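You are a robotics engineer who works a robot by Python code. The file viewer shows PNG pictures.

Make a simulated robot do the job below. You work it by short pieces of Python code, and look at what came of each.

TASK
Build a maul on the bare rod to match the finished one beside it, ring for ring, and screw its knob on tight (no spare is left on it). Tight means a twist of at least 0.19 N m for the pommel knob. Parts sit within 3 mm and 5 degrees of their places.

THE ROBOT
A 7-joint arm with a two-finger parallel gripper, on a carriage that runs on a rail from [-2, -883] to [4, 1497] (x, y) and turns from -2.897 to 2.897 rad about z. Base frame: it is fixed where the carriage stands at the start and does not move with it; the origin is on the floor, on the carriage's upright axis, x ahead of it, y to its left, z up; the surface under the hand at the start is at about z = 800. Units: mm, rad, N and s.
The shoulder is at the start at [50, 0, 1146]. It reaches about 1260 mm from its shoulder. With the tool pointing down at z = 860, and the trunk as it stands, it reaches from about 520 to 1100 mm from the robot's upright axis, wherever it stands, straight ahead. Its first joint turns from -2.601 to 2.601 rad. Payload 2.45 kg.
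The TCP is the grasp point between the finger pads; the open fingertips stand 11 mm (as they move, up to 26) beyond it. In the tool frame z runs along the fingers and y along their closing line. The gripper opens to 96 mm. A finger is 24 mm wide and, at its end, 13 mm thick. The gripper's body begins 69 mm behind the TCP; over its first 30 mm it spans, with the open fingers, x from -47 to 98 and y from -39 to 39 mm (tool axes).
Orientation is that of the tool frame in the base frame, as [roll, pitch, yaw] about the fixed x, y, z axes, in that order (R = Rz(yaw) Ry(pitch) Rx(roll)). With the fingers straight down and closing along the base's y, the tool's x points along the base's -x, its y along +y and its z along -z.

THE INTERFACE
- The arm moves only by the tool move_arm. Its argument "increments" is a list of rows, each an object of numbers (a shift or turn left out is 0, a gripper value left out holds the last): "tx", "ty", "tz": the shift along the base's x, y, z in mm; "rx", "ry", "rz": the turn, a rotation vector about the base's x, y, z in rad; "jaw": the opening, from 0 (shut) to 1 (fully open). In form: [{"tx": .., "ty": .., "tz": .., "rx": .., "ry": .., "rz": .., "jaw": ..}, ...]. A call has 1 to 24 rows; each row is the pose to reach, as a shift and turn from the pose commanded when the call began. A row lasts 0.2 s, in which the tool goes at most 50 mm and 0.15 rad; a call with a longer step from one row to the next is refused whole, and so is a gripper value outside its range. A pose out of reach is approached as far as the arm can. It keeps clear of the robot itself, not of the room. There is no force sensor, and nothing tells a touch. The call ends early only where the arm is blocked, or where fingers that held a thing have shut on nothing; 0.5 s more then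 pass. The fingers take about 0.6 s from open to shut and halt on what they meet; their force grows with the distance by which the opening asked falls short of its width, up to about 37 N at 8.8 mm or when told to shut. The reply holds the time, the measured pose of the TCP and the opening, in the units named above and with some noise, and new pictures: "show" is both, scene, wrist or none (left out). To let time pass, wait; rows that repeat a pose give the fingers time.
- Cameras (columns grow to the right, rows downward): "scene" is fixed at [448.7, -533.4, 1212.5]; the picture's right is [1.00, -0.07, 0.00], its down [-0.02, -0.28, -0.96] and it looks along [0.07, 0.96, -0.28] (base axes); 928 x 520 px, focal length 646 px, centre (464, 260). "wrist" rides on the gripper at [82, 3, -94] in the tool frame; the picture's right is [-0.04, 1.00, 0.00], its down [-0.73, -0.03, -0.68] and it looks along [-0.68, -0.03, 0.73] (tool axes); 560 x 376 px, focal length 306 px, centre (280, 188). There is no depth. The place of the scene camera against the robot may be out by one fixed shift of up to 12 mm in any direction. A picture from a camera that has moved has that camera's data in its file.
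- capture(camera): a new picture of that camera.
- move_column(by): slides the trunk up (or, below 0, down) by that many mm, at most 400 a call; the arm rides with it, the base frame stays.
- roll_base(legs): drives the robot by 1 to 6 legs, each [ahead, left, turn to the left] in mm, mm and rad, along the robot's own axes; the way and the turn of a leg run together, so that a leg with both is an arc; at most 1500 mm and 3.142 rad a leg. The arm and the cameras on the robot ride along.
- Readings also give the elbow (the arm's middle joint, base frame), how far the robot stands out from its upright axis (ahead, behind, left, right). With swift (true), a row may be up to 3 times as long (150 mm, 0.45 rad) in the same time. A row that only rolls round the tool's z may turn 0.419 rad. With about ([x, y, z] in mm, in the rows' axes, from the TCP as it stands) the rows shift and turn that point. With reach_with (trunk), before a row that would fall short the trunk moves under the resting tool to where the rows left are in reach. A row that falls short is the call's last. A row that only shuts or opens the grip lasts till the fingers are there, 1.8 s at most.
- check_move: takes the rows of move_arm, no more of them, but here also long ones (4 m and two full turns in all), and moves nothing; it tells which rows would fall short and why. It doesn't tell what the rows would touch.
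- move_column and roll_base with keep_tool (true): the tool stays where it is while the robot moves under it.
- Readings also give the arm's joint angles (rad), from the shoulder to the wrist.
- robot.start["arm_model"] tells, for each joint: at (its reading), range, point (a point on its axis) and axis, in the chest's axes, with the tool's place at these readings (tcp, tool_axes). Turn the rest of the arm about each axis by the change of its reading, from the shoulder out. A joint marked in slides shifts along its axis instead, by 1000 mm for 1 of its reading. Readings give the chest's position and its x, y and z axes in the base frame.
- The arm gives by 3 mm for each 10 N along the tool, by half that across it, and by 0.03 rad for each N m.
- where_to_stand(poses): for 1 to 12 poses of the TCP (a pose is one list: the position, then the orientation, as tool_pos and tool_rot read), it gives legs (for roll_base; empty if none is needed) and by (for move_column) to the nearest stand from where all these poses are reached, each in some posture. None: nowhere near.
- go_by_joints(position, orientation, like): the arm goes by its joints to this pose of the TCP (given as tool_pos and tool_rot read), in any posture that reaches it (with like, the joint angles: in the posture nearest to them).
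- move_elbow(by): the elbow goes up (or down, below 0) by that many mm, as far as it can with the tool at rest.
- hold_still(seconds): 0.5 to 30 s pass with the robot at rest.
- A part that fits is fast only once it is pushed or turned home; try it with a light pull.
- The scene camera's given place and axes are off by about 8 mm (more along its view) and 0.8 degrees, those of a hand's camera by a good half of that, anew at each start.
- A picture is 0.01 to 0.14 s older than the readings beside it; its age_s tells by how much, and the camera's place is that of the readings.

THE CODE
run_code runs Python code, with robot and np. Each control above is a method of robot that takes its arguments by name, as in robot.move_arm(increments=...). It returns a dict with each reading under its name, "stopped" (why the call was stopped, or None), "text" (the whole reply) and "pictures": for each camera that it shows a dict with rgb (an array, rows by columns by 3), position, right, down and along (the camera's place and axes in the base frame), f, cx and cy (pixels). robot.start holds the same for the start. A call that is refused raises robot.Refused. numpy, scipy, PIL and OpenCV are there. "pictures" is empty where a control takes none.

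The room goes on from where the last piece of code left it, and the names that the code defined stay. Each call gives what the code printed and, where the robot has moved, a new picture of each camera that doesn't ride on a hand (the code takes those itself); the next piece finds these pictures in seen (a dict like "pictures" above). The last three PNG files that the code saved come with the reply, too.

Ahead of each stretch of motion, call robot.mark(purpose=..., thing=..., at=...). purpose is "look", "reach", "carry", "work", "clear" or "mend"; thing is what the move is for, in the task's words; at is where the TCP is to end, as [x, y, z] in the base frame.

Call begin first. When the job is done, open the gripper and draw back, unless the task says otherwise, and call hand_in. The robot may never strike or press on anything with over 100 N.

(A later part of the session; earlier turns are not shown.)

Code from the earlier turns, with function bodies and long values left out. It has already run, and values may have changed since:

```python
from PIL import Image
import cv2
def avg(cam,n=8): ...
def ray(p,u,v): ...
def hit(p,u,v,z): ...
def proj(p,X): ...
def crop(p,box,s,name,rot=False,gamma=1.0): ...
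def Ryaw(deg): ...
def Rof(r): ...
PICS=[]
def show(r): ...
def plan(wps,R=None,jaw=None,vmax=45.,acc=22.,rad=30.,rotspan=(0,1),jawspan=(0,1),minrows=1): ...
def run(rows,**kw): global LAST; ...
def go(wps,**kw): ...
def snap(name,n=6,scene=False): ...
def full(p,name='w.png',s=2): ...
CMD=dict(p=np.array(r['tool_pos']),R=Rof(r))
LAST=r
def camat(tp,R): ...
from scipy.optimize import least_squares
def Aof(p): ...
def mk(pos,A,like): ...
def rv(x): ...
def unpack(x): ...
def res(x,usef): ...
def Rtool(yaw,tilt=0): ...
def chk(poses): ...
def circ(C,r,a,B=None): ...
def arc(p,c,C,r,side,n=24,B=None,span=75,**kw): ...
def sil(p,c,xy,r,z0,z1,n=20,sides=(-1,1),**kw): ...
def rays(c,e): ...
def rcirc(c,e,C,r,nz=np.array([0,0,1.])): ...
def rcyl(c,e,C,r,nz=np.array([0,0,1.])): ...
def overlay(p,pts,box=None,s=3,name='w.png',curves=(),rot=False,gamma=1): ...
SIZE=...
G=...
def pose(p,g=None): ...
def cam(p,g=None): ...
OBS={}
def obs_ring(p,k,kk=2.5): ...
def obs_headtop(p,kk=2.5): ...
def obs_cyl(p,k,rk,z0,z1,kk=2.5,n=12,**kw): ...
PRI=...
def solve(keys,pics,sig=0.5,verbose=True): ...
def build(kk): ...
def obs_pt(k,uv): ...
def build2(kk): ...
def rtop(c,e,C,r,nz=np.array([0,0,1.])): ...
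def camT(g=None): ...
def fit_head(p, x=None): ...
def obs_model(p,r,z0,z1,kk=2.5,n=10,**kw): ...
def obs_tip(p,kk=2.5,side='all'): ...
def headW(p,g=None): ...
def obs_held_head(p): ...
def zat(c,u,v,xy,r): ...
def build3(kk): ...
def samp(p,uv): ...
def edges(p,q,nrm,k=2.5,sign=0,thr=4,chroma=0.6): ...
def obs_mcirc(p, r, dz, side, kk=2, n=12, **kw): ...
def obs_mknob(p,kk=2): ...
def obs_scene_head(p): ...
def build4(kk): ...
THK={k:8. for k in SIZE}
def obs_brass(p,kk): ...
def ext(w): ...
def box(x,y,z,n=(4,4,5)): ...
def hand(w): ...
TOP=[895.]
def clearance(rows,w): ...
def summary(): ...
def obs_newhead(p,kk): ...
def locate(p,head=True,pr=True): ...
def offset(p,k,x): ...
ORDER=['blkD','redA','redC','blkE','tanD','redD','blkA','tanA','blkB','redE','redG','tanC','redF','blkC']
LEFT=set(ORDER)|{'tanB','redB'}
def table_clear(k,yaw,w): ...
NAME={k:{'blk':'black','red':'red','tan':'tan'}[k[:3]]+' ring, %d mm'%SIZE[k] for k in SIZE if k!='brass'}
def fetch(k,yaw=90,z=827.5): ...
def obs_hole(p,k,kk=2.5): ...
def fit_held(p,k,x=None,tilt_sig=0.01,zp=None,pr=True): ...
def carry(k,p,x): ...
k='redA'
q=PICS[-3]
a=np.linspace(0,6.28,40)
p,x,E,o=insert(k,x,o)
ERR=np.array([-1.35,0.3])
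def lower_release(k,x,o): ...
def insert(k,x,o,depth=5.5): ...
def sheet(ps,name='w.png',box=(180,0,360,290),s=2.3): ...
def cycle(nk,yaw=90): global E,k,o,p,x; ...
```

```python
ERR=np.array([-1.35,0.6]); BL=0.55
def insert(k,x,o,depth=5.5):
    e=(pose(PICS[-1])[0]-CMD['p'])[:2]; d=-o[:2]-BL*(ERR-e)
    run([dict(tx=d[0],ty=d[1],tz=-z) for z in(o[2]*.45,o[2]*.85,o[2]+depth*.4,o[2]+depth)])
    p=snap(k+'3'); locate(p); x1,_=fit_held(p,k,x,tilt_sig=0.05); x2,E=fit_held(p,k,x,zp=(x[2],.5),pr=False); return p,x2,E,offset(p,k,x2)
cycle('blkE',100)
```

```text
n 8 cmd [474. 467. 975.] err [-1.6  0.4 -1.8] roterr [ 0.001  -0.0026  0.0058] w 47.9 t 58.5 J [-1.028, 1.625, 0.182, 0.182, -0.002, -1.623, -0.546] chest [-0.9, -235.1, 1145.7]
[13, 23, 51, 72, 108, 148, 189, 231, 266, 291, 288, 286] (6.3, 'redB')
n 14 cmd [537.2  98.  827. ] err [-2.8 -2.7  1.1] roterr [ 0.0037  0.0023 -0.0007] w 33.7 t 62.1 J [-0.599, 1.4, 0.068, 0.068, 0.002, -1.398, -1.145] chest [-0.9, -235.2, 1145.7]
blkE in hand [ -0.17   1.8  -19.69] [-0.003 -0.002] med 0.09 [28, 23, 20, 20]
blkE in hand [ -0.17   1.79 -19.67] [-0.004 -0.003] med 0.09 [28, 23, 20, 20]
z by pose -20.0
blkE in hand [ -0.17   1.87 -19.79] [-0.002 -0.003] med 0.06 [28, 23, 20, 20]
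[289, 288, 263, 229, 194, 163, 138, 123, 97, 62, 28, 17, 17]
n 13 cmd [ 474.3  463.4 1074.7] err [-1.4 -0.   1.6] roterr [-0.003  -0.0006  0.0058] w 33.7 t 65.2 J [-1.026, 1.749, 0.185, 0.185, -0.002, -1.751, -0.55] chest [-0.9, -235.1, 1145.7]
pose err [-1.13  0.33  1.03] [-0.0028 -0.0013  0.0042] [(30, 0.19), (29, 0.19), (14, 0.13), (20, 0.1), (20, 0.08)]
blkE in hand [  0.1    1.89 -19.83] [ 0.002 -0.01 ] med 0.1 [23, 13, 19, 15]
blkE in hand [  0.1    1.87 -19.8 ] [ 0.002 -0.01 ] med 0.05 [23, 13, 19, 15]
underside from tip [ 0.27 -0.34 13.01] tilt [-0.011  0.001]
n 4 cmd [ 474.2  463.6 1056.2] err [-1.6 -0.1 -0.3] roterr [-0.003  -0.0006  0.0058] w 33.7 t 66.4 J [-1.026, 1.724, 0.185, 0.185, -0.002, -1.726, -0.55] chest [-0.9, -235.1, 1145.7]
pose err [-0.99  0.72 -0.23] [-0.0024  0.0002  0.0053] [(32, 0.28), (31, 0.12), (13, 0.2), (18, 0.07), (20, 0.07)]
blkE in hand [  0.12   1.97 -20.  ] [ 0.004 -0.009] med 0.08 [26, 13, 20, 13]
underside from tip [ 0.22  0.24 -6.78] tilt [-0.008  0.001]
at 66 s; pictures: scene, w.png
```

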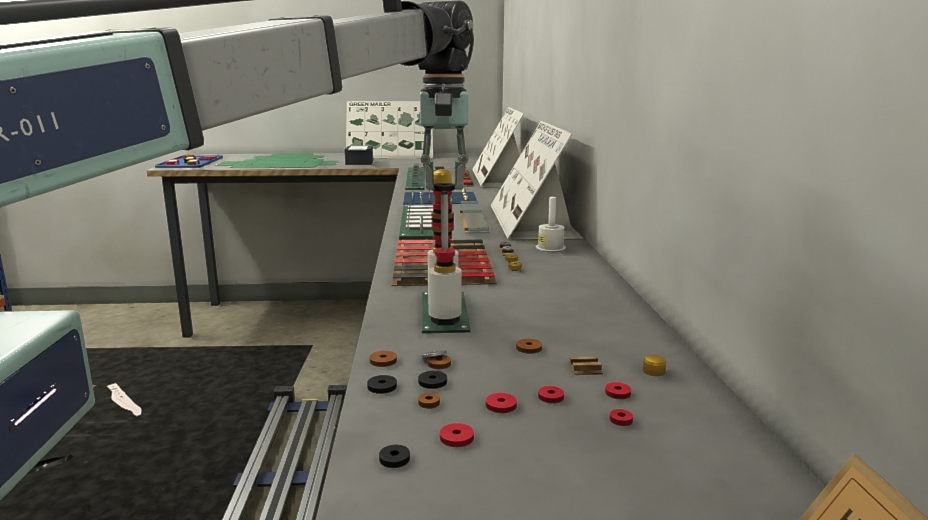

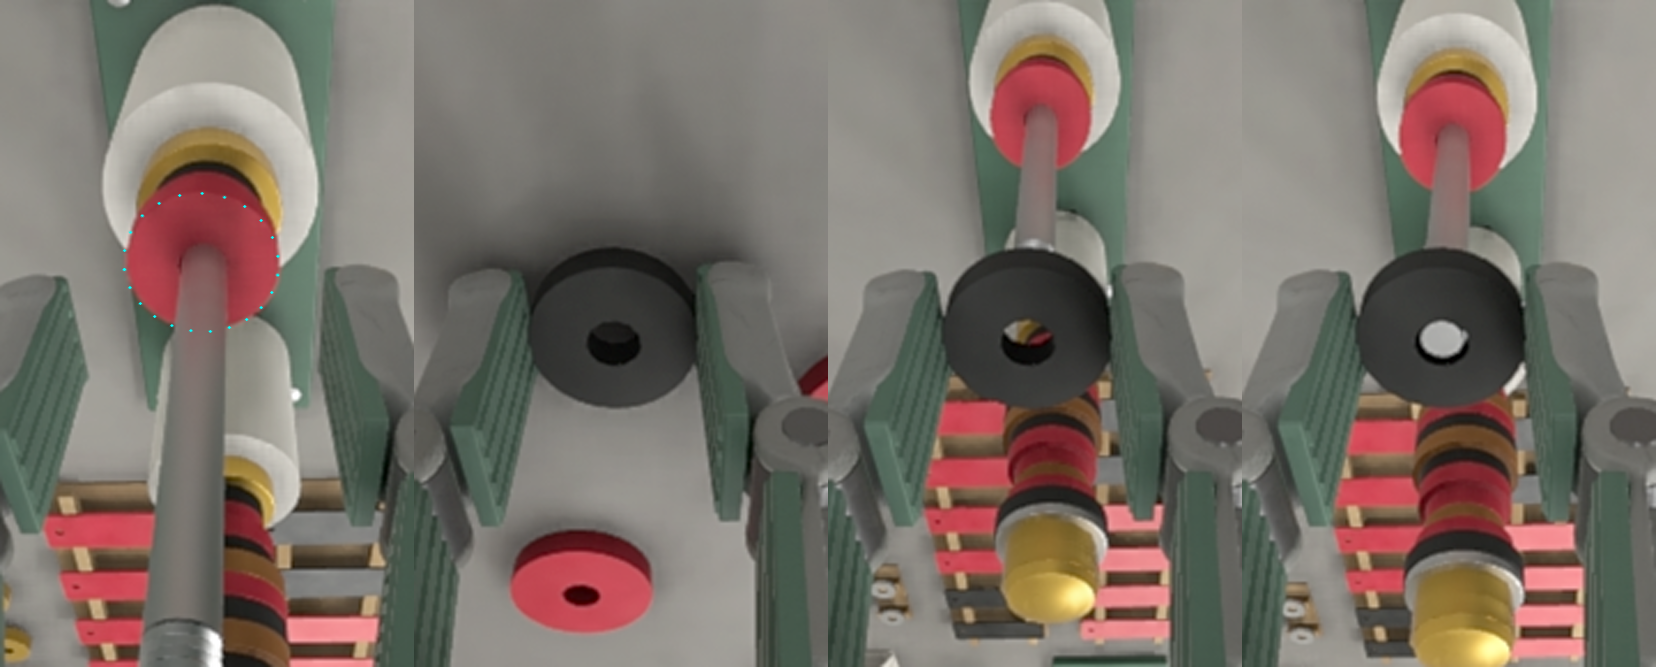

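```python
def obs_newhead(p,kk):
    f=lambda g:np.r_[g['rod']+g['ho'],g['mz'][0]-10]; c=cam(p)
    e=arc(p,c,f(G),27.5,'all',48,k=kk,sign=-1); d=rays(c,e); ok=np.ones(len(e),bool)
    for z in np.arange(900,1035,4.):
        X=c['position']+d*((z-c['position'][2])/d[:,2])[:,None]; ok&=np.linalg.norm(X[:,:2]-G['rod'],axis=1)>(22.5 if z<=TOP[0]+2 else 8)
    return [(e[ok],lambda c,e,g:rcirc(c,e,f(g),27.4))]
cycle('tanD')
```

```text
n 8 cmd [474.1 463.5 975. ] err [0.3 0.4 0.4] roterr [-0.003  -0.0006  0.0058] w 48.3 t 68.3 J [-1.025, 1.627, 0.18, 0.18, -0.002, -1.628, -0.55] chest [-0.9, -235.1, 1145.7]
[13, 23, 29, 41, 73, 88, 84, 84] (87.7, 'washer')
n 10 cmd [599.1 358.5 827. ] err [0.7 0.2 0.9] roterr [-0.003  -0.0006  0.0058] w 40.0 t 71.1 J [-0.826, 1.445, 0.178, 0.178, -0.002, -1.449, -0.75] chest [-0.9, -235.1, 1145.7]
tanD in hand [ 1.600e-01 -1.000e-02 -1.952e+01] [ 0.01 -0.  ] med 0.1 [30, 24, 17, 20]
tanD in hand [ 1.700e-01 -1.000e-02 -1.953e+01] [ 0.011 -0.001] med 0.1 [29, 24, 17, 20]
z by pose -19.98
tanD in hand [  0.18   0.1  -19.7 ] [ 0.013 -0.001] med 0.07 [29, 24, 17, 20]
[84, 91, 80, 63, 55, 44, 33, 16, 16, 20]
n 10 cmd [ 474.3  465.2 1074.6] err [ 0.2 -1.1 -1.6] roterr [-0.003  -0.0006  0.0058] w 40.0 t 73.6 J [-1.026, 1.744, 0.185, 0.185, -0.002, -1.747, -0.55] chest [-0.9, -235.1, 1145.7]
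pose err [-0.37 -1.15 -2.48] [-0.0029 -0.0003  0.0049] [(32, 0.12), (25, 0.14), (12, 0.21), (20, 0.09), (20, 0.06)]
tanD in hand [  0.13   0.06 -19.6 ] [0.011 0.003] med 0.1 [29, 20, 20, 15]
tanD in hand [  0.13   0.12 -19.7 ] [0.013 0.003] med 0.07 [29, 20, 20, 15]
underside from tip [ 0.92 -1.7   9.52] tilt [ 0.003 -0.01 ]
n 4 cmd [ 473.9  465.9 1059.6] err [-0.3  0.6  0.4] roterr [-0.003  -0.0006  0.0058] w 40.0 t 74.8 J [-1.028, 1.728, 0.185, 0.185, -0.002, -1.731, -0.548] chest [-0.9, -235.1, 1145.7]
pose err [-1.05  0.8  -0.96] [-0.0029 -0.001   0.0044] [(32, 0.16), (25, 0.17), (14, 0.18), (18, 0.06), (20, 0.08)]
tanD in hand [  0.14   0.02 -19.49] [0.007 0.   ] med 0.1 [29, 20, 19, 14]
underside from tip [-0.1   0.97 -3.95] tilt [ 0.    -0.007]
at 75 s; pictures: scene, w.png
```

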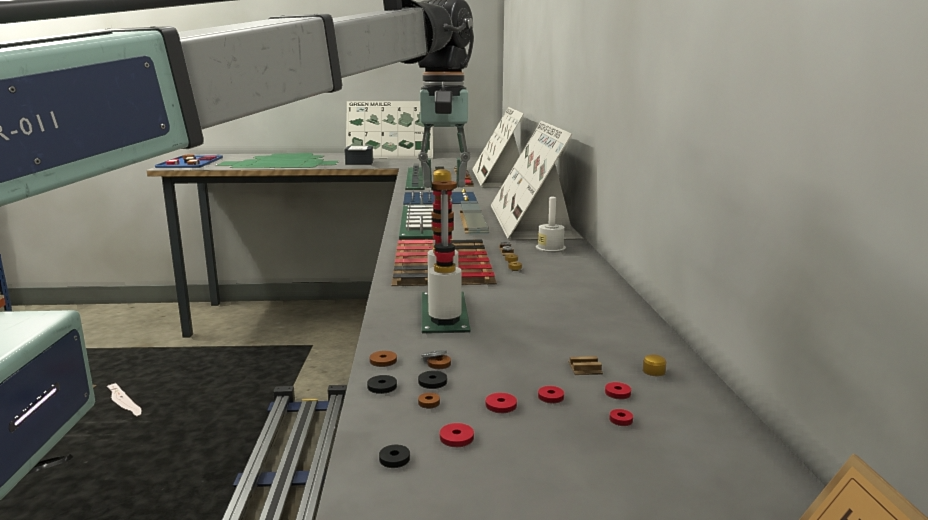

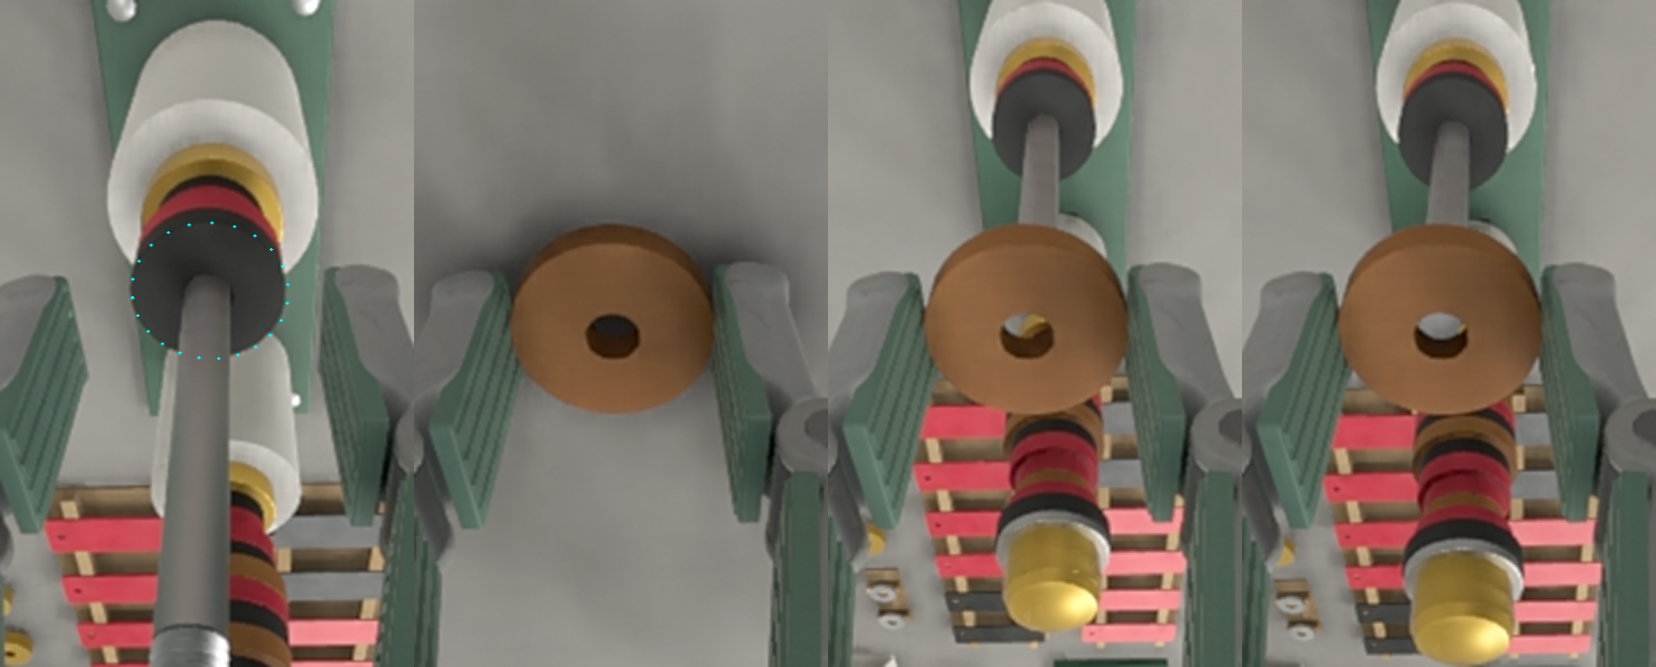

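```python
np.set_printoptions(suppress=True)
ERR=np.array([-1.2,0.7]); BL=0.78
def insert(k,x,o,depth=6.):
    e=pose(PICS[-1])[0]-CMD['p']; d=-o[:2]-BL*(ERR-e[:2]); h=o[2]-e[2]-0.8
    run([dict(tx=d[0],ty=d[1],tz=-z) for z in(h*.45,h*.85,h+depth*.4,h+depth)])
    p=snap(k+'3'); locate(p); x1,_=fit_held(p,k,x,tilt_sig=0.05); x2,E=fit_held(p,k,x,zp=(x[2],.5),pr=False); return p,x2,E,offset(p,k,x2)
cycle('redD')
```

```text
n 8 cmd [474.  465.4 975. ] err [-0.9  0.1  0.5] roterr [-0.003  -0.0006  0.0058] w 54.0 t 76.9 J [-1.028, 1.625, 0.182, 0.182, -0.002, -1.628, -0.548] chest [-0.9, -235.1, 1145.7]
[13, 24, 47, 69, 107, 147, 182, 204, 204, 201] (11.4, 'redE')
n 12 cmd [534.7 185.  827. ] err [-2.3 -0.4  1. ] roterr [-0.004  -0.0004 -0.0022] w 40.2 t 79.9 J [-0.717, 1.414, 0.094, 0.094, -0.002, -1.415, -0.848] chest [-0.9, -235.1, 1145.7]
redD in hand [  0.14  -0.42 -19.88] [ 0.012 -0.004] med 0.1 [30, 24, 19, 20]
redD in hand [  0.15  -0.39 -19.93] [ 0.013 -0.004] med 0.09 [30, 24, 19, 20]
z by pose -20.3
redD in hand [  0.16  -0.3  -20.07] [ 0.015 -0.005] med 0.07 [30, 24, 19, 20]
[205, 201, 181, 148, 121, 107, 90, 61, 28, 19, 20]
n 11 cmd [ 474.2  465.5 1075. ] err [-0.2 -0.8  0.7] roterr [-0.002   0.0006  0.0058] w 40.2 t 82.6 J [-1.026, 1.745, 0.187, 0.187, -0.002, -1.749, -0.55] chest [-0.9, -235.1, 1145.7]
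pose err [-0.07 -0.51 -0.79] [-0.0025 -0.0006  0.0049] [(32, 0.33), (22, 0.14), (11, 0.14), (19, 0.1), (20, 0.07)]
redD in hand [  0.13  -0.26 -20.16] [ 0.013 -0.007] med 0.13 [29, 18, 20, 17]
redD in hand [  0.13  -0.3  -20.08] [ 0.011 -0.007] med 0.06 [29, 18, 20, 17]
underside from tip [ 1.18 -1.2  11.2 ] tilt [-0.007 -0.009]
n 4 cmd [ 473.9  465.7 1057.8] err [ 0.5 -0.2 -0.3] roterr [-0.      0.0006  0.0058] w 40.2 t 83.9 J [-1.028, 1.726, 0.185, 0.185, -0.002, -1.728, -0.548] chest [-0.9, -235.2, 1145.7]
pose err [-1.01 -0.06 -0.7 ] [-0.0011 -0.0011  0.0043] [(32, 0.38), (27, 0.14), (15, 0.25), (18, 0.08), (20, 0.05)]
redD in hand [  0.12  -0.29 -20.11] [ 0.013 -0.01 ] med 0.14 [30, 19, 18, 16]
underside from tip [-0.04 -0.44 -5.91] tilt [-0.01  -0.011]
at 84 s; pictures: scene, w.png
```

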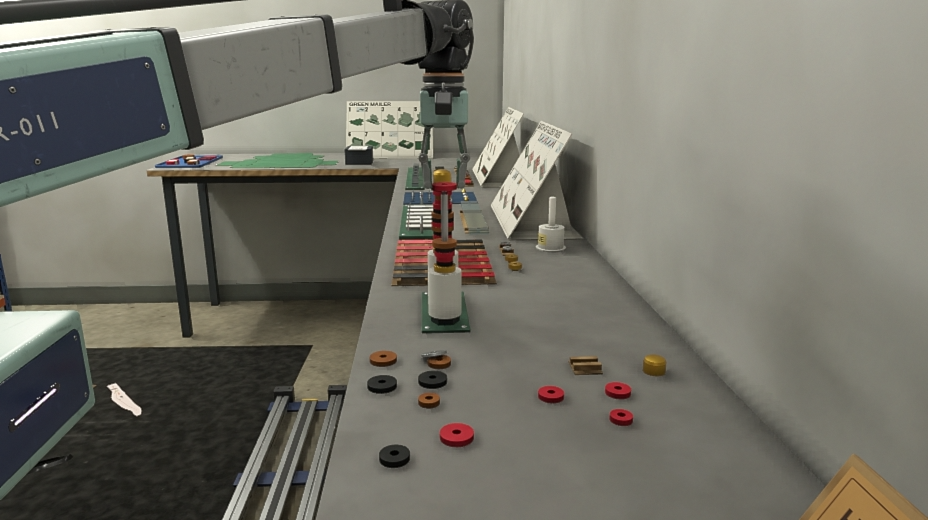

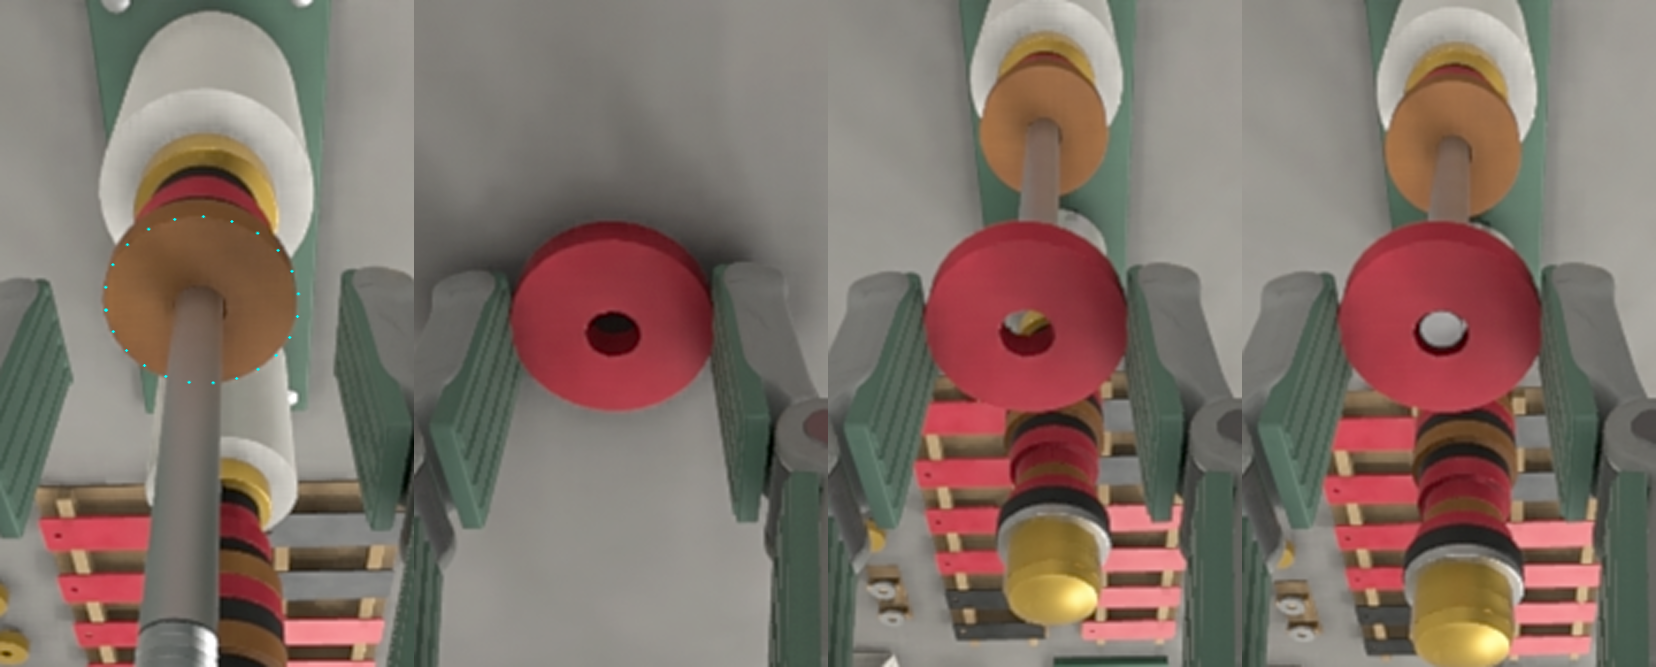

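```python
ERR=np.array([-1.2,0.55])
def locate(p,head=True,pr=True):
    n='d_'+p['name']; G[n]=np.zeros(6); z=p['cp'][2]; PRI['ho']=(G['ho']*0.7,np.array([0.3,0.15]))
    for kk in(3,1.5):
        ob=obs_cyl(p,'rod','rodR',TOP[0]+6,z-72,kk,n=16) if z-72>TOP[0]+12 else []
        if head: ob+=obs_newhead(p,kk)
        if z>1030: ob+=obs_mknob(p,kk)+obs_mcirc(p,20,104,'near',kk,n=20,span=50)+obs_mcirc(p,17,72,'near',kk,n=20,span=60)+obs_model(p,19.9,1010,1016,kk,n=6)
        OBS[p['name']]=(p,ob); solve([n,'ho'],[p['name']],verbose=False,sig=0.3)
    t,R=pose(p)
    if pr: print('pose err',(t-p['cp']).round(2),'vs readings',G[n][:3].round(2),'ho',G['ho'].round(2),[(len(e),float(np.median(np.abs(fn(cam(p),e,G))).round(2))) for e,fn in ob if len(e)])
    return t,R
locate(p); o=offset(p,k,x)
cycle('blkA')
```

```text
pose err [-0.95 -0.05 -0.74] vs readings [-0.5  -0.31 -0.29] ho [-0.75 -0.07] [(30, 0.29), (28, 0.1), (15, 0.24), (18, 0.09), (20, 0.05), (12, 0.15)]
underside from tip [-0.02 -0.43 -5.94] tilt [-0.008 -0.011]
n 8 cmd [473.9 465.9 975. ] err [-2.   0.1  0.9] roterr [-0.002   0.0006  0.0058] w 53.6 t 85.8 J [-1.028, 1.627, 0.182, 0.182, -0.002, -1.628, -0.548] chest [-0.9, -235.1, 1145.7]
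[6, 21, 42, 51, 81, 115, 142, 156, 156, 154] (8.4, 'blkC')
n 12 cmd [380.6 245.3 827. ] err [ 0.9 -0.2 -0.5] roterr [-0.002   0.0006  0.0058] w 39.9 t 89.0 J [-0.969, 1.396, 0.066, 0.066, -0.002, -1.398, -0.607] chest [-0.9, -235.1, 1145.7]
blkA in hand [  0.15   0.68 -18.34] [ 0.004 -0.002] med 0.1 [29, 23, 20, 20]
blkA in hand [  0.15   0.7  -18.36] [ 0.004 -0.002] med 0.09 [29, 23, 20, 20]
z by pose -18.77
blkA in hand [  0.16   0.79 -18.51] [ 0.007 -0.002] med 0.07 [29, 23, 20, 20]
[157, 154, 142, 117, 97, 88, 73, 51, 23, 18, 19]
n 11 cmd [ 474.2  464.5 1073.4] err [ 0.7  1.1 -1.8] roterr [-0.002   0.0006  0.0058] w 39.9 t 91.8 J [-1.026, 1.742, 0.187, 0.187, -0.002, -1.745, -0.55] chest [-0.9, -235.1, 1145.7]
pose err [-0.15  1.81 -1.85] vs readings [-0.36  0.29 -0.3 ] ho [-0.63 -0.15] [(32, 0.49), (21, 0.12), (12, 0.14), (19, 0.08), (20, 0.1), (10, 0.09)]
blkA in hand [  0.15   0.75 -18.43] [ 0.007 -0.005] med 0.13 [27, 18, 20, 16]
blkA in hand [  0.15   0.8  -18.52] [ 0.008 -0.005] med 0.08 [27, 18, 20, 16]
underside from tip [ 1.06  1.29 10.14] tilt [-0.004 -0.006]
n 4 cmd [ 473.9  464.2 1056.2] err [-0.9 -0.5 -1.7] roterr [-0.      0.0006  0.0058] w 39.9 t 93.1 J [-1.026, 1.723, 0.185, 0.185, -0.002, -1.726, -0.548] chest [-0.9, -235.1, 1145.7]
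pose err [-1.29  0.19 -1.23] vs readings [ 0.11  0.3  -0.83] ho [-0.65 -0.29] [(32, 0.41), (27, 0.12), (13, 0.15), (18, 0.05), (20, 0.07), (12, 0.21)]
blkA in hand [  0.15   0.78 -18.51] [ 0.008 -0.005] med 0.12 [25, 18, 19, 15]
underside from tip [-0.33 -0.63 -6.43] tilt [-0.004 -0.007]
at 93 s; pictures: scene, w.png
```

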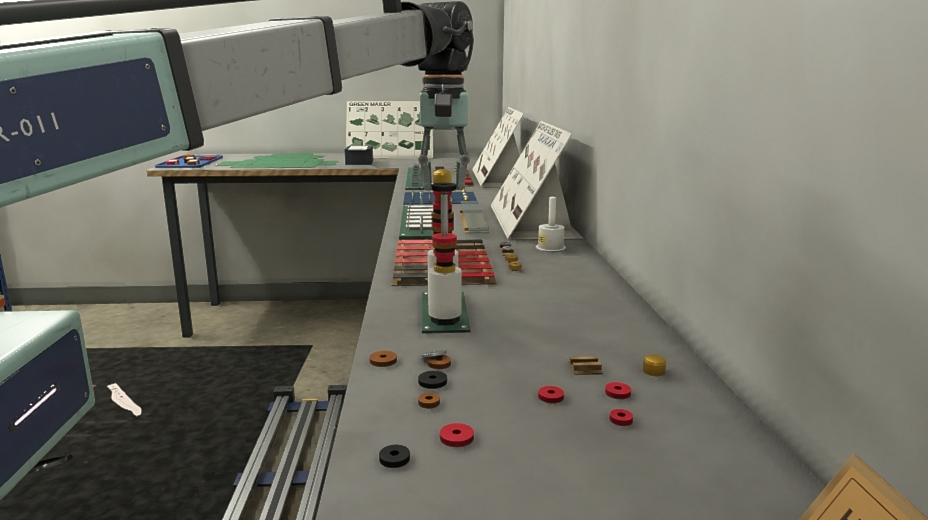

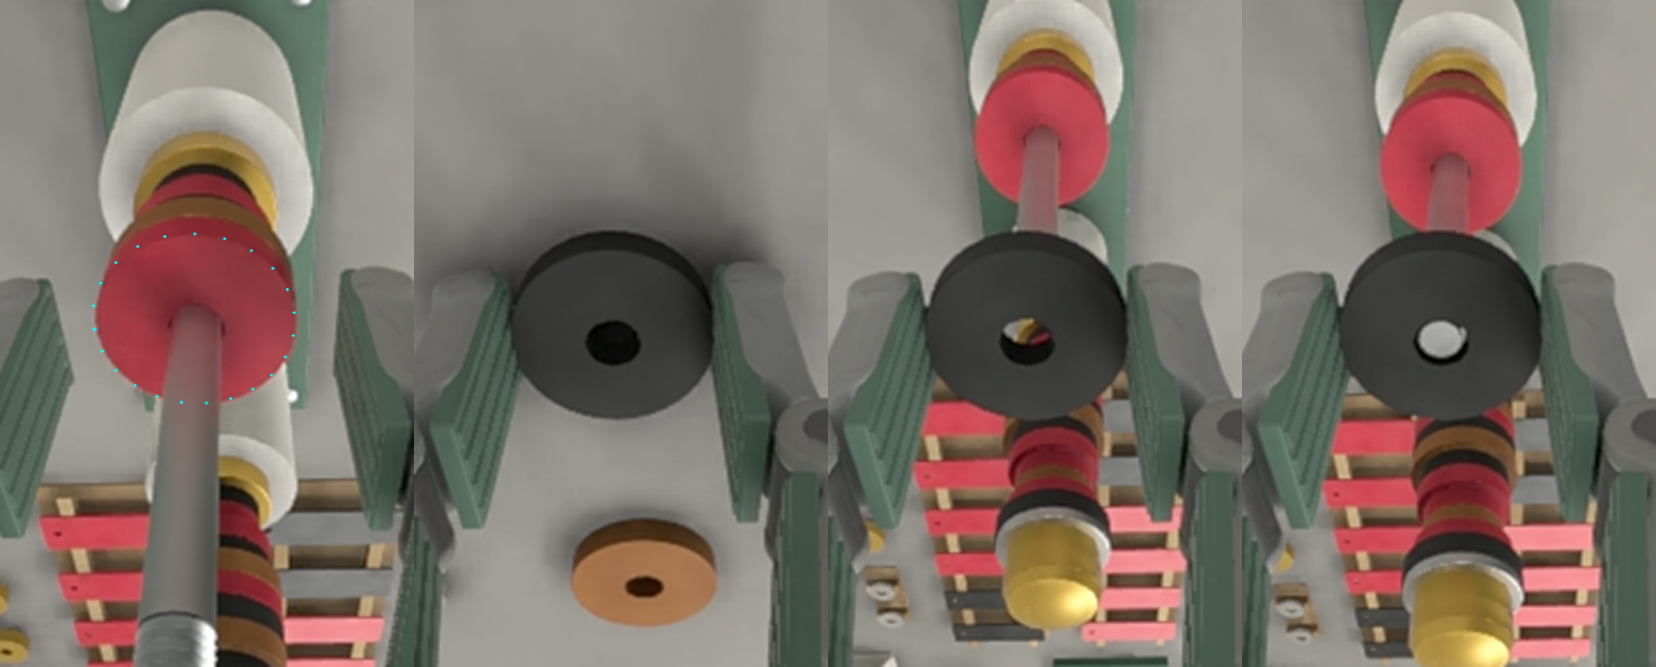

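```python
def stack():
    z=905.; out=[(18,905.)]
    for j in ORDER:
        z+=8
        if z<=TOP[0]+.1: out.append((SIZE[j]/2,z))
    if TOP[0]>z+.5: out.append((20,TOP[0]))
    return out
def clearance(rows,w):
    H=hand(w); out=[]
    obst=[(G['rod'],5,1035),(G['rod'],27.5,895),(G['model'],27.5,895),(G['model'],20,1050)]+[(G['rod'],r,z) for r,z in stack()]
    for r in rows:
        X=CMD['p']+[r.get(k,0) for k in('tx','ty','tz')]+H@(rv([r.get(k,0) for k in('rx','ry','rz')])@CMD['R']).T
        out.append(int(min(np.hypot(np.maximum(np.linalg.norm(X[:,:2]-xy,axis=1)-rr,0),np.maximum(X[:,2]-zt,0)).min() for xy,rr,zt in obst)))
    return out
G['ho']=np.array([-.65,-.12]); ERR=np.array([-1.2,0.45])
cycle('tanA')
```

```text
n 7 cmd [474.1 464.5 980.7] err [-2.3 -1.4 -0.5] roterr [-0.002   0.0006  0.0058] w 54.2 t 94.7 J [-1.026, 1.632, 0.18, 0.18, -0.002, -1.635, -0.548] chest [-0.9, -235.2, 1145.7]
[6, 27, 34, 46, 78, 85, 87, 87] (15.3, 'washer')
n 10 cmd [377.4 326.3 827. ] err [-2.9 -0.5  1.8] roterr [-0.002   0.0006  0.0058] w 39.5 t 97.5 J [-1.045, 1.415, 0.099, 0.099, -0.002, -1.419, -0.529] chest [-0.9, -235.1, 1145.7]
tanA in hand [  0.15   0.15 -19.85] [ 0.009 -0.002] med 0.08 [30, 24, 16, 20]
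tanA in hand [  0.15   0.17 -19.89] [ 0.01  -0.003] med 0.08 [30, 24, 16, 20]
z by pose -20.19
tanA in hand [  0.16   0.24 -20.  ] [ 0.012 -0.003] med 0.05 [30, 24, 16, 20]
[87, 86, 82, 65, 60, 53, 40, 20, 19, 20]
n 10 cmd [ 474.2  465.2 1074.9] err [-1.3  0.   0.8] roterr [-0.002   0.0006  0.0058] w 39.5 t 100.0 J [-1.028, 1.747, 0.187, 0.187, -0.002, -1.752, -0.548] chest [-0.9, -235.1, 1145.7]
pose err [-1.77 -0.78  0.43] vs readings [-0.37 -0.48 -1.02] ho [-0.25 -0.08] [(30, 0.2), (22, 0.11), (15, 0.13), (19, 0.11), (20, 0.07), (9, 0.14)]
tanA in hand [  0.13   0.22 -19.93] [ 0.008 -0.002] med 0.09 [27, 18, 20, 18]
tanA in hand [  0.13   0.26 -20.01] [ 0.01  -0.003] med 0.06 [27, 18, 20, 18]
underside from tip [-0.58 -1.21 12.42] tilt [-0.002 -0.007]
n 4 cmd [ 474.3  465.4 1057.7] err [-0.9 -1.   1.2] roterr [-0.002   0.0006  0.0058] w 39.5 t 101.2 J [-1.028, 1.726, 0.185, 0.185, -0.002, -1.73, -0.548] chest [-0.9, -235.1, 1145.7]
pose err [-1.58 -0.2   0.23] vs readings [-0.46  0.96 -0.31] ho [-0.36 -0.15] [(32, 0.1), (28, 0.13), (13, 0.07), (17, 0.1), (20, 0.07), (10, 0.29)]
tanA in hand [  0.11   0.1  -19.76] [ 0.011 -0.008] med 0.14 [29, 20, 20, 14]
underside from tip [-0.23 -0.37 -4.92] tilt [-0.006 -0.012]
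at 101 s; pictures: scene, w.png
```

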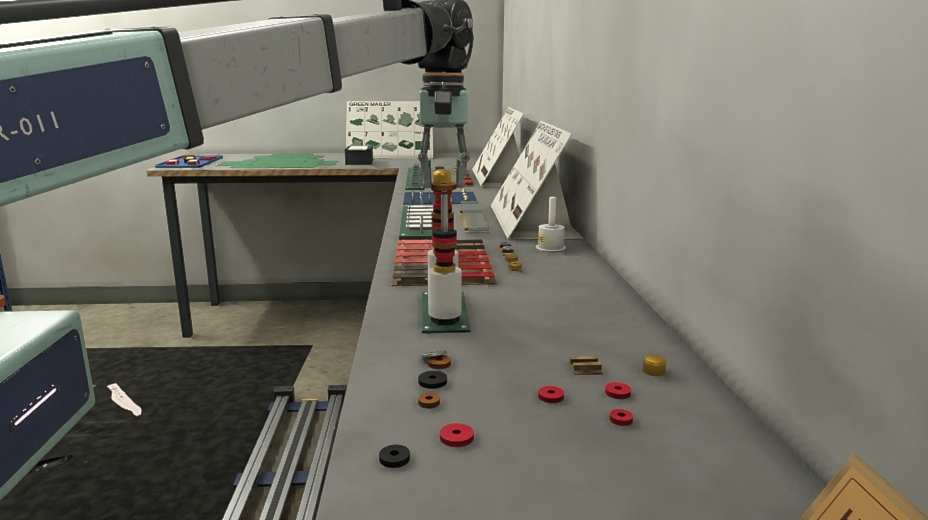

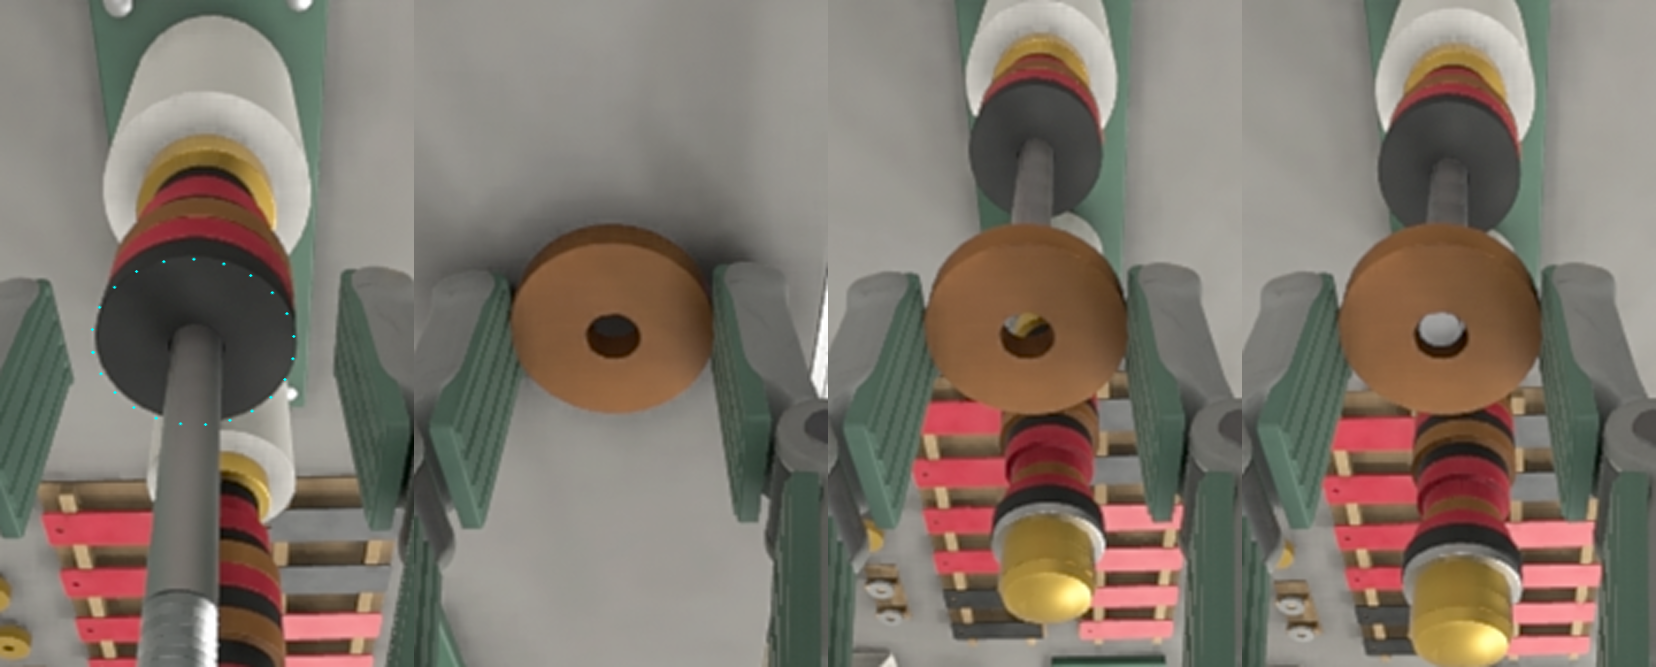

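```python
ERR=np.array([-1.25,0.35]); BL=0.72
chk([([403.5,74.3,z],Rtool(90)) for z in(930,880,827)])
cycle('blkB')
```

```text
every row is in reach
n 7 cmd [474.4 465.6 990.2] err [-1.1 -0.6 -0.9] roterr [-0.002   0.0006  0.0058] w 53.9 t 102.9 J [-1.028, 1.644, 0.182, 0.182, -0.002, -1.648, -0.548] chest [-0.9, -235.2, 1145.7]
[6, 27, 57, 77, 106, 142, 180, 213, 249, 286, 313, 312, 310] (23.0, 'redB')
n 15 cmd [403.6  74.  827. ] err [ 0.3  2.5 -1.1] roterr [-0.004  -0.0006 -0.0032] w 34.1 t 106.5 J [-0.723, 1.358, 0.012, 0.012, -0.002, -1.36, -0.843] chest [-0.9, -235.1, 1145.7]
blkB in hand [  0.15  -2.23 -18.97] [ 0.004 -0.002] med 0.13 [30, 22, 20, 20]
blkB in hand [  0.15  -2.22 -19.  ] [ 0.004 -0.002] med 0.13 [30, 22, 20, 20]
z by pose -18.18
blkB in hand [  0.14  -2.4  -18.69] [-0.    -0.002] med 0.06 [30, 22, 20, 20]
[313, 306, 272, 239, 208, 173, 145, 125, 96, 62, 26, 18, 16]
n 13 cmd [ 474.2  467.9 1073.6] err [1.  0.5 0.4] roterr [-0.004   0.0016  0.0048] w 34.1 t 109.6 J [-1.028, 1.744, 0.188, 0.188, -0.002, -1.747, -0.548] chest [-0.9, -235.1, 1145.7]
pose err [ 0.08  0.27 -0.46] vs readings [-0.41 -0.14 -0.78] ho [-0.62 -0.24] [(31, 0.38), (19, 0.14), (14, 0.39), (18, 0.07), (20, 0.07), (11, 0.07)]
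blkB in hand [  0.11  -2.22 -19.02] [ 0.005 -0.009] med 0.13 [26, 12, 20, 13]
blkB in hand [  0.08  -2.41 -18.69] [-0.001 -0.009] med 0.08 [26, 12, 20, 14]
underside from tip [ 1.32 -0.18 11.55] tilt [-0.008  0.004]
n 4 cmd [ 473.9  468.  1056.4] err [-0.8 -0.   0.4] roterr [-0.004   0.0016  0.0048] w 34.1 t 110.9 J [-1.03, 1.724, 0.187, 0.187, -0.002, -1.726, -0.546] chest [-0.9, -235.2, 1145.7]
pose err [-1.59  0.13 -0.12] vs readings [-0.64  0.17 -0.57] ho [-0.66 -0.27] [(26, 0.23), (22, 0.13), (13, 0.16), (18, 0.12), (20, 0.07), (10, 0.29)]
blkB in hand [  0.12  -2.14 -19.18] [ 0.007 -0.014] med 0.13 [26, 14, 20, 12]
underside from tip [-0.68 -0.16 -5.41] tilt [-0.009  0.005]
at 111 s; pictures: scene, w.png
```

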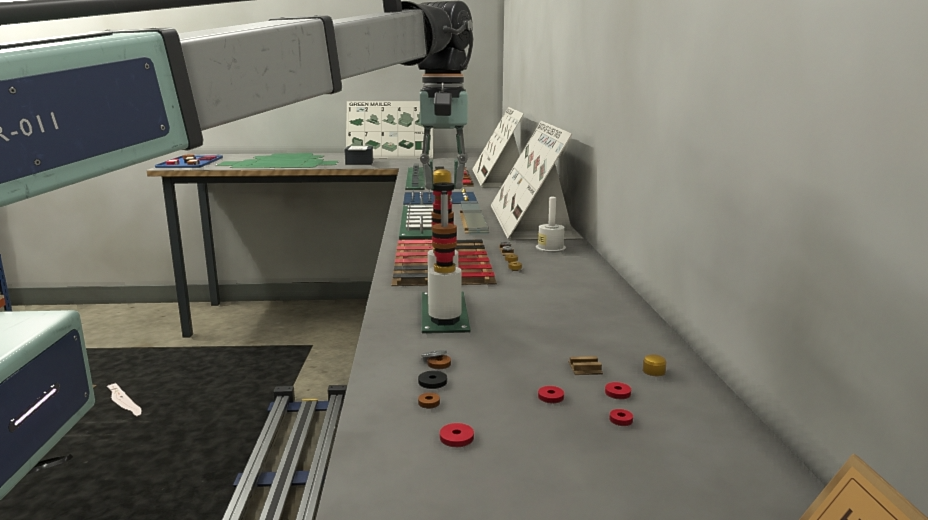

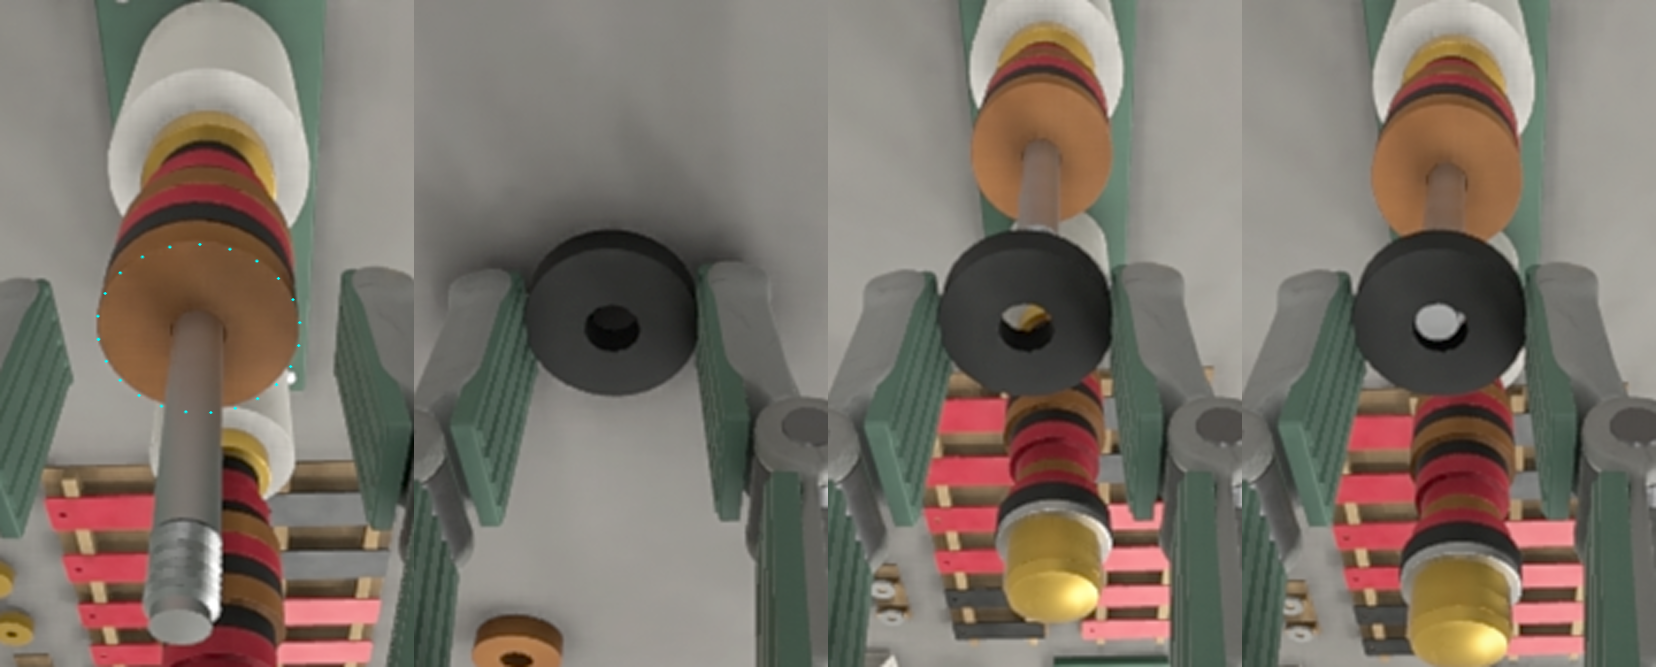

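```python
def fetch(k,yaw=90,z=827.5):
    P=CMD['p']; T=np.r_[G[k]+[0.7,0.],z]; out=P+[0,-50,16]; w=SIZE[k]+14
    rows=plan([out,T+[0,0,55],T],R=Rtool(yaw),rotspan=(0.25,0.85),jaw=w,jawspan=(0.3,1),rad=[20,35],acc=18)
    cl=clearance(rows[:3],LAST['grip_width'])+clearance(rows[3:],max(w,LAST['grip_width'])); print(cl,table_clear(k,yaw,w)); assert min(cl)>=4 and table_clear(k,yaw,w)[0]>5
    robot.mark(purpose='reach',thing=NAME[k],at=T.round(1).tolist())
    rows.append(dict(rows[-1])); rows.append(dict(rows[-1],jaw=(SIZE[k]-6)/96)); run(rows); LEFT.discard(k)
    p=snap(k+'1'); x,E=fit_held(p,k); return p,x,E
ERR=np.array([-1.3,0.35]); BL=0.85
cycle('redE')
```

```text
n 7 cmd [474.2 468.1 997. ] err [-0.  -0.1 -1.3] roterr [-0.004   0.0016  0.0048] w 48.0 t 112.6 J [-1.028, 1.653, 0.183, 0.183, -0.002, -1.656, -0.546] chest [-0.9, -235.1, 1145.7]
[6, 24, 48, 67, 91, 125, 156, 187, 209, 209, 207] (36.7, 'redF')
n 13 cmd [602.5 202.8 827. ] err [-0.2 -0.   0.8] roterr [-0.004   0.0026  0.0048] w 33.5 t 116.0 J [-0.67, 1.426, 0.127, 0.127, -0.002, -1.429, -0.904] chest [-0.9, -235.1, 1145.7]
redE in hand [  0.13   0.14 -18.51] [ 0.008 -0.009] med 0.09 [29, 24, 20, 20]
redE in hand [  0.13   0.16 -18.54] [ 0.009 -0.01 ] med 0.08 [29, 24, 20, 20]
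z by pose -18.83
redE in hand [  0.14   0.23 -18.65] [ 0.011 -0.011] med 0.06 [29, 24, 20, 20]
[210, 205, 183, 162, 134, 114, 96, 75, 49, 21, 15, 17]
n 12 cmd [ 474.3  465.3 1073.5] err [-1.2  0.3  0.1] roterr [-0.004   0.0026  0.0048] w 33.5 t 118.9 J [-1.028, 1.744, 0.187, 0.187, -0.002, -1.749, -0.548] chest [-0.9, -235.1, 1145.7]
pose err [-0.89  0.84 -0.44] vs readings [ 0.3   0.39 -1.  ] ho [-0.45 -0.27] [(32, 0.13), (21, 0.11), (12, 0.13), (20, 0.09), (20, 0.05), (10, 0.06)]
redE in hand [  0.13   0.39 -18.8 ] [ 0.008 -0.004] med 0.12 [28, 15, 20, 19]
redE in hand [  0.12   0.32 -18.66] [ 0.005 -0.003] med 0.08 [28, 15, 20, 19]
underside from tip [ 0.4   0.53 11.55] tilt [-0.002 -0.002]
n 4 cmd [ 474.2  465.2 1056.4] err [-0.1 -0.4 -0.5] roterr [-0.004   0.0026  0.0048] w 33.5 t 120.1 J [-1.026, 1.724, 0.185, 0.185, -0.002, -1.728, -0.55] chest [-0.9, -235.1, 1145.7]
pose err [-0.59  0.2  -0.65] vs readings [ 0.03  0.67 -0.55] ho [-0.47 -0.28] [(28, 0.1), (15, 0.26), (18, 0.12), (20, 0.11), (12, 0.21)]
redE in hand [  0.09   0.21 -18.57] [ 0.008 -0.011] med 0.1 [29, 15, 20, 15]
underside from tip [ 0.66 -0.25 -5.83] tilt [-0.008 -0.005]
at 120 s; pictures: scene, w.png
```

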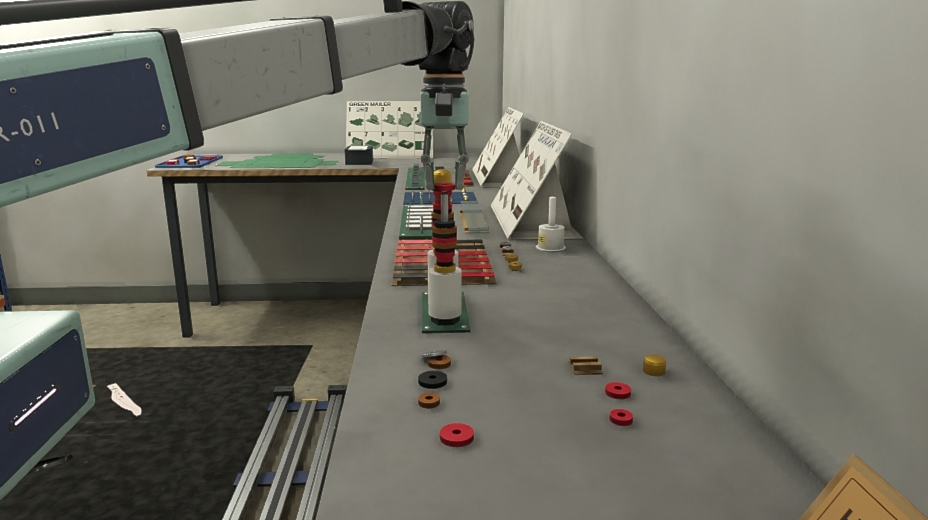

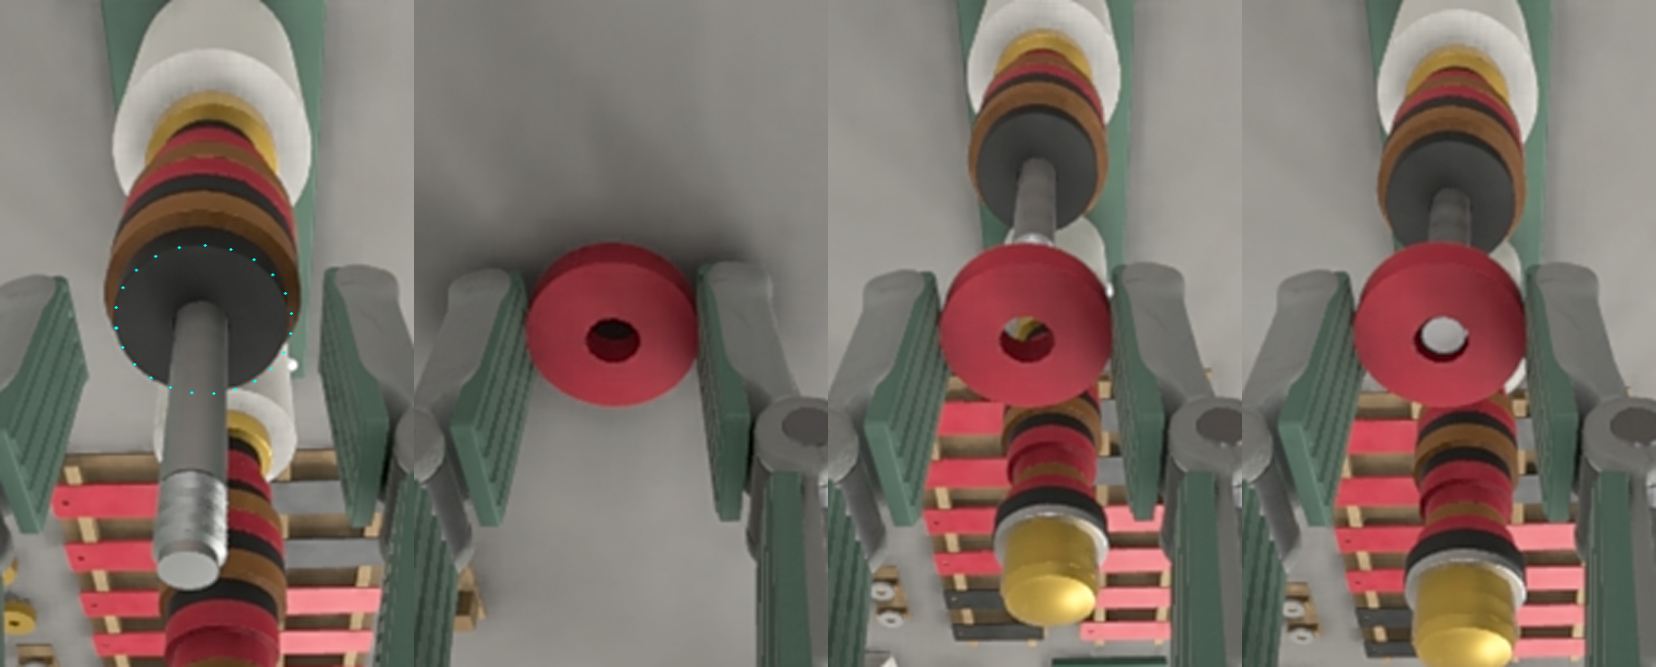

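```python
ERR=np.array([-1.15,0.35]); BL=0.8
cycle('redG')
```

```text
n 6 cmd [ 473.9  465.3 1004.9] err [ 0.5  0.1 -1.6] roterr [-0.004   0.0026  0.0048] w 47.9 t 121.6 J [-1.028, 1.662, 0.182, 0.182, -0.002, -1.665, -0.548] chest [-0.9, -235.2, 1145.7]
[6, 26, 51, 80, 104, 135, 171, 203, 238, 274, 300, 298, 297] (39.5, 'redF')
n 15 cmd [676.9 139.8 827. ] err [-1.1  0.4  0.4] roterr [-0.004   0.0026 -0.0032] w 28.0 t 125.5 J [-0.541, 1.433, 0.14, 0.14, -0.002, -1.435, -1.026] chest [-0.9, -235.2, 1145.7]
redG in hand [  0.07  -0.48 -19.53] [ 0.005 -0.016] med 0.11 [30, 24, 20, 20]
redG in hand [  0.07  -0.46 -19.57] [ 0.007 -0.018] med 0.12 [30, 24, 20, 20]
z by pose -20.04
redG in hand [  0.09  -0.35 -19.75] [ 0.01  -0.018] med 0.08 [30, 24, 20, 20]
[299, 293, 262, 229, 200, 168, 141, 114, 83, 53, 22, 15, 16]
n 13 cmd [ 474.2  465.9 1074.6] err [-0.9 -3.1  0.6] roterr [-0.004   0.0006 -0.0032] w 28.0 t 128.6 J [-1.026, 1.747, 0.187, 0.187, -0.002, -1.751, -0.541] chest [-0.9, -235.1, 1145.7]
pose err [-1.15 -1.68  0.69] vs readings [-0.6   0.62  0.29] ho [-0.66 -0.33] [(32, 0.35), (22, 0.13), (15, 0.3), (19, 0.09), (20, 0.09), (10, 0.13)]
redG in hand [  0.16  -0.26 -19.68] [ 0.004 -0.015] med 0.14 [29, 13, 20, 18]
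redG in hand [  0.16  -0.22 -19.76] [ 0.005 -0.015] med 0.08 [29, 13, 20, 18]
underside from tip [ 0.18 -1.93 12.69] tilt [-0.015 -0.003]
n 4 cmd [ 474.   466.2 1057.4] err [0.  0.1 0.5] roterr [-0.004   0.0026 -0.0032] w 28.0 t 129.8 J [-1.028, 1.726, 0.185, 0.185, 0.0, -1.73, -0.539] chest [-0.9, -235.2, 1145.7]
pose err [-0.79  0.31  0.22] vs readings [-0.29  0.35 -0.05] ho [-0.5 -0.3] [(25, 0.12), (12, 0.17), (17, 0.09), (20, 0.08), (10, 0.13)]
redG in hand [  0.13  -0.3  -19.56] [-0.008 -0.004] med 0.12 [30, 11, 20, 15]
underside from tip [ 0.27  0.33 -4.96] tilt [-0.009  0.003]
at 130 s; pictures: scene, w.png
```

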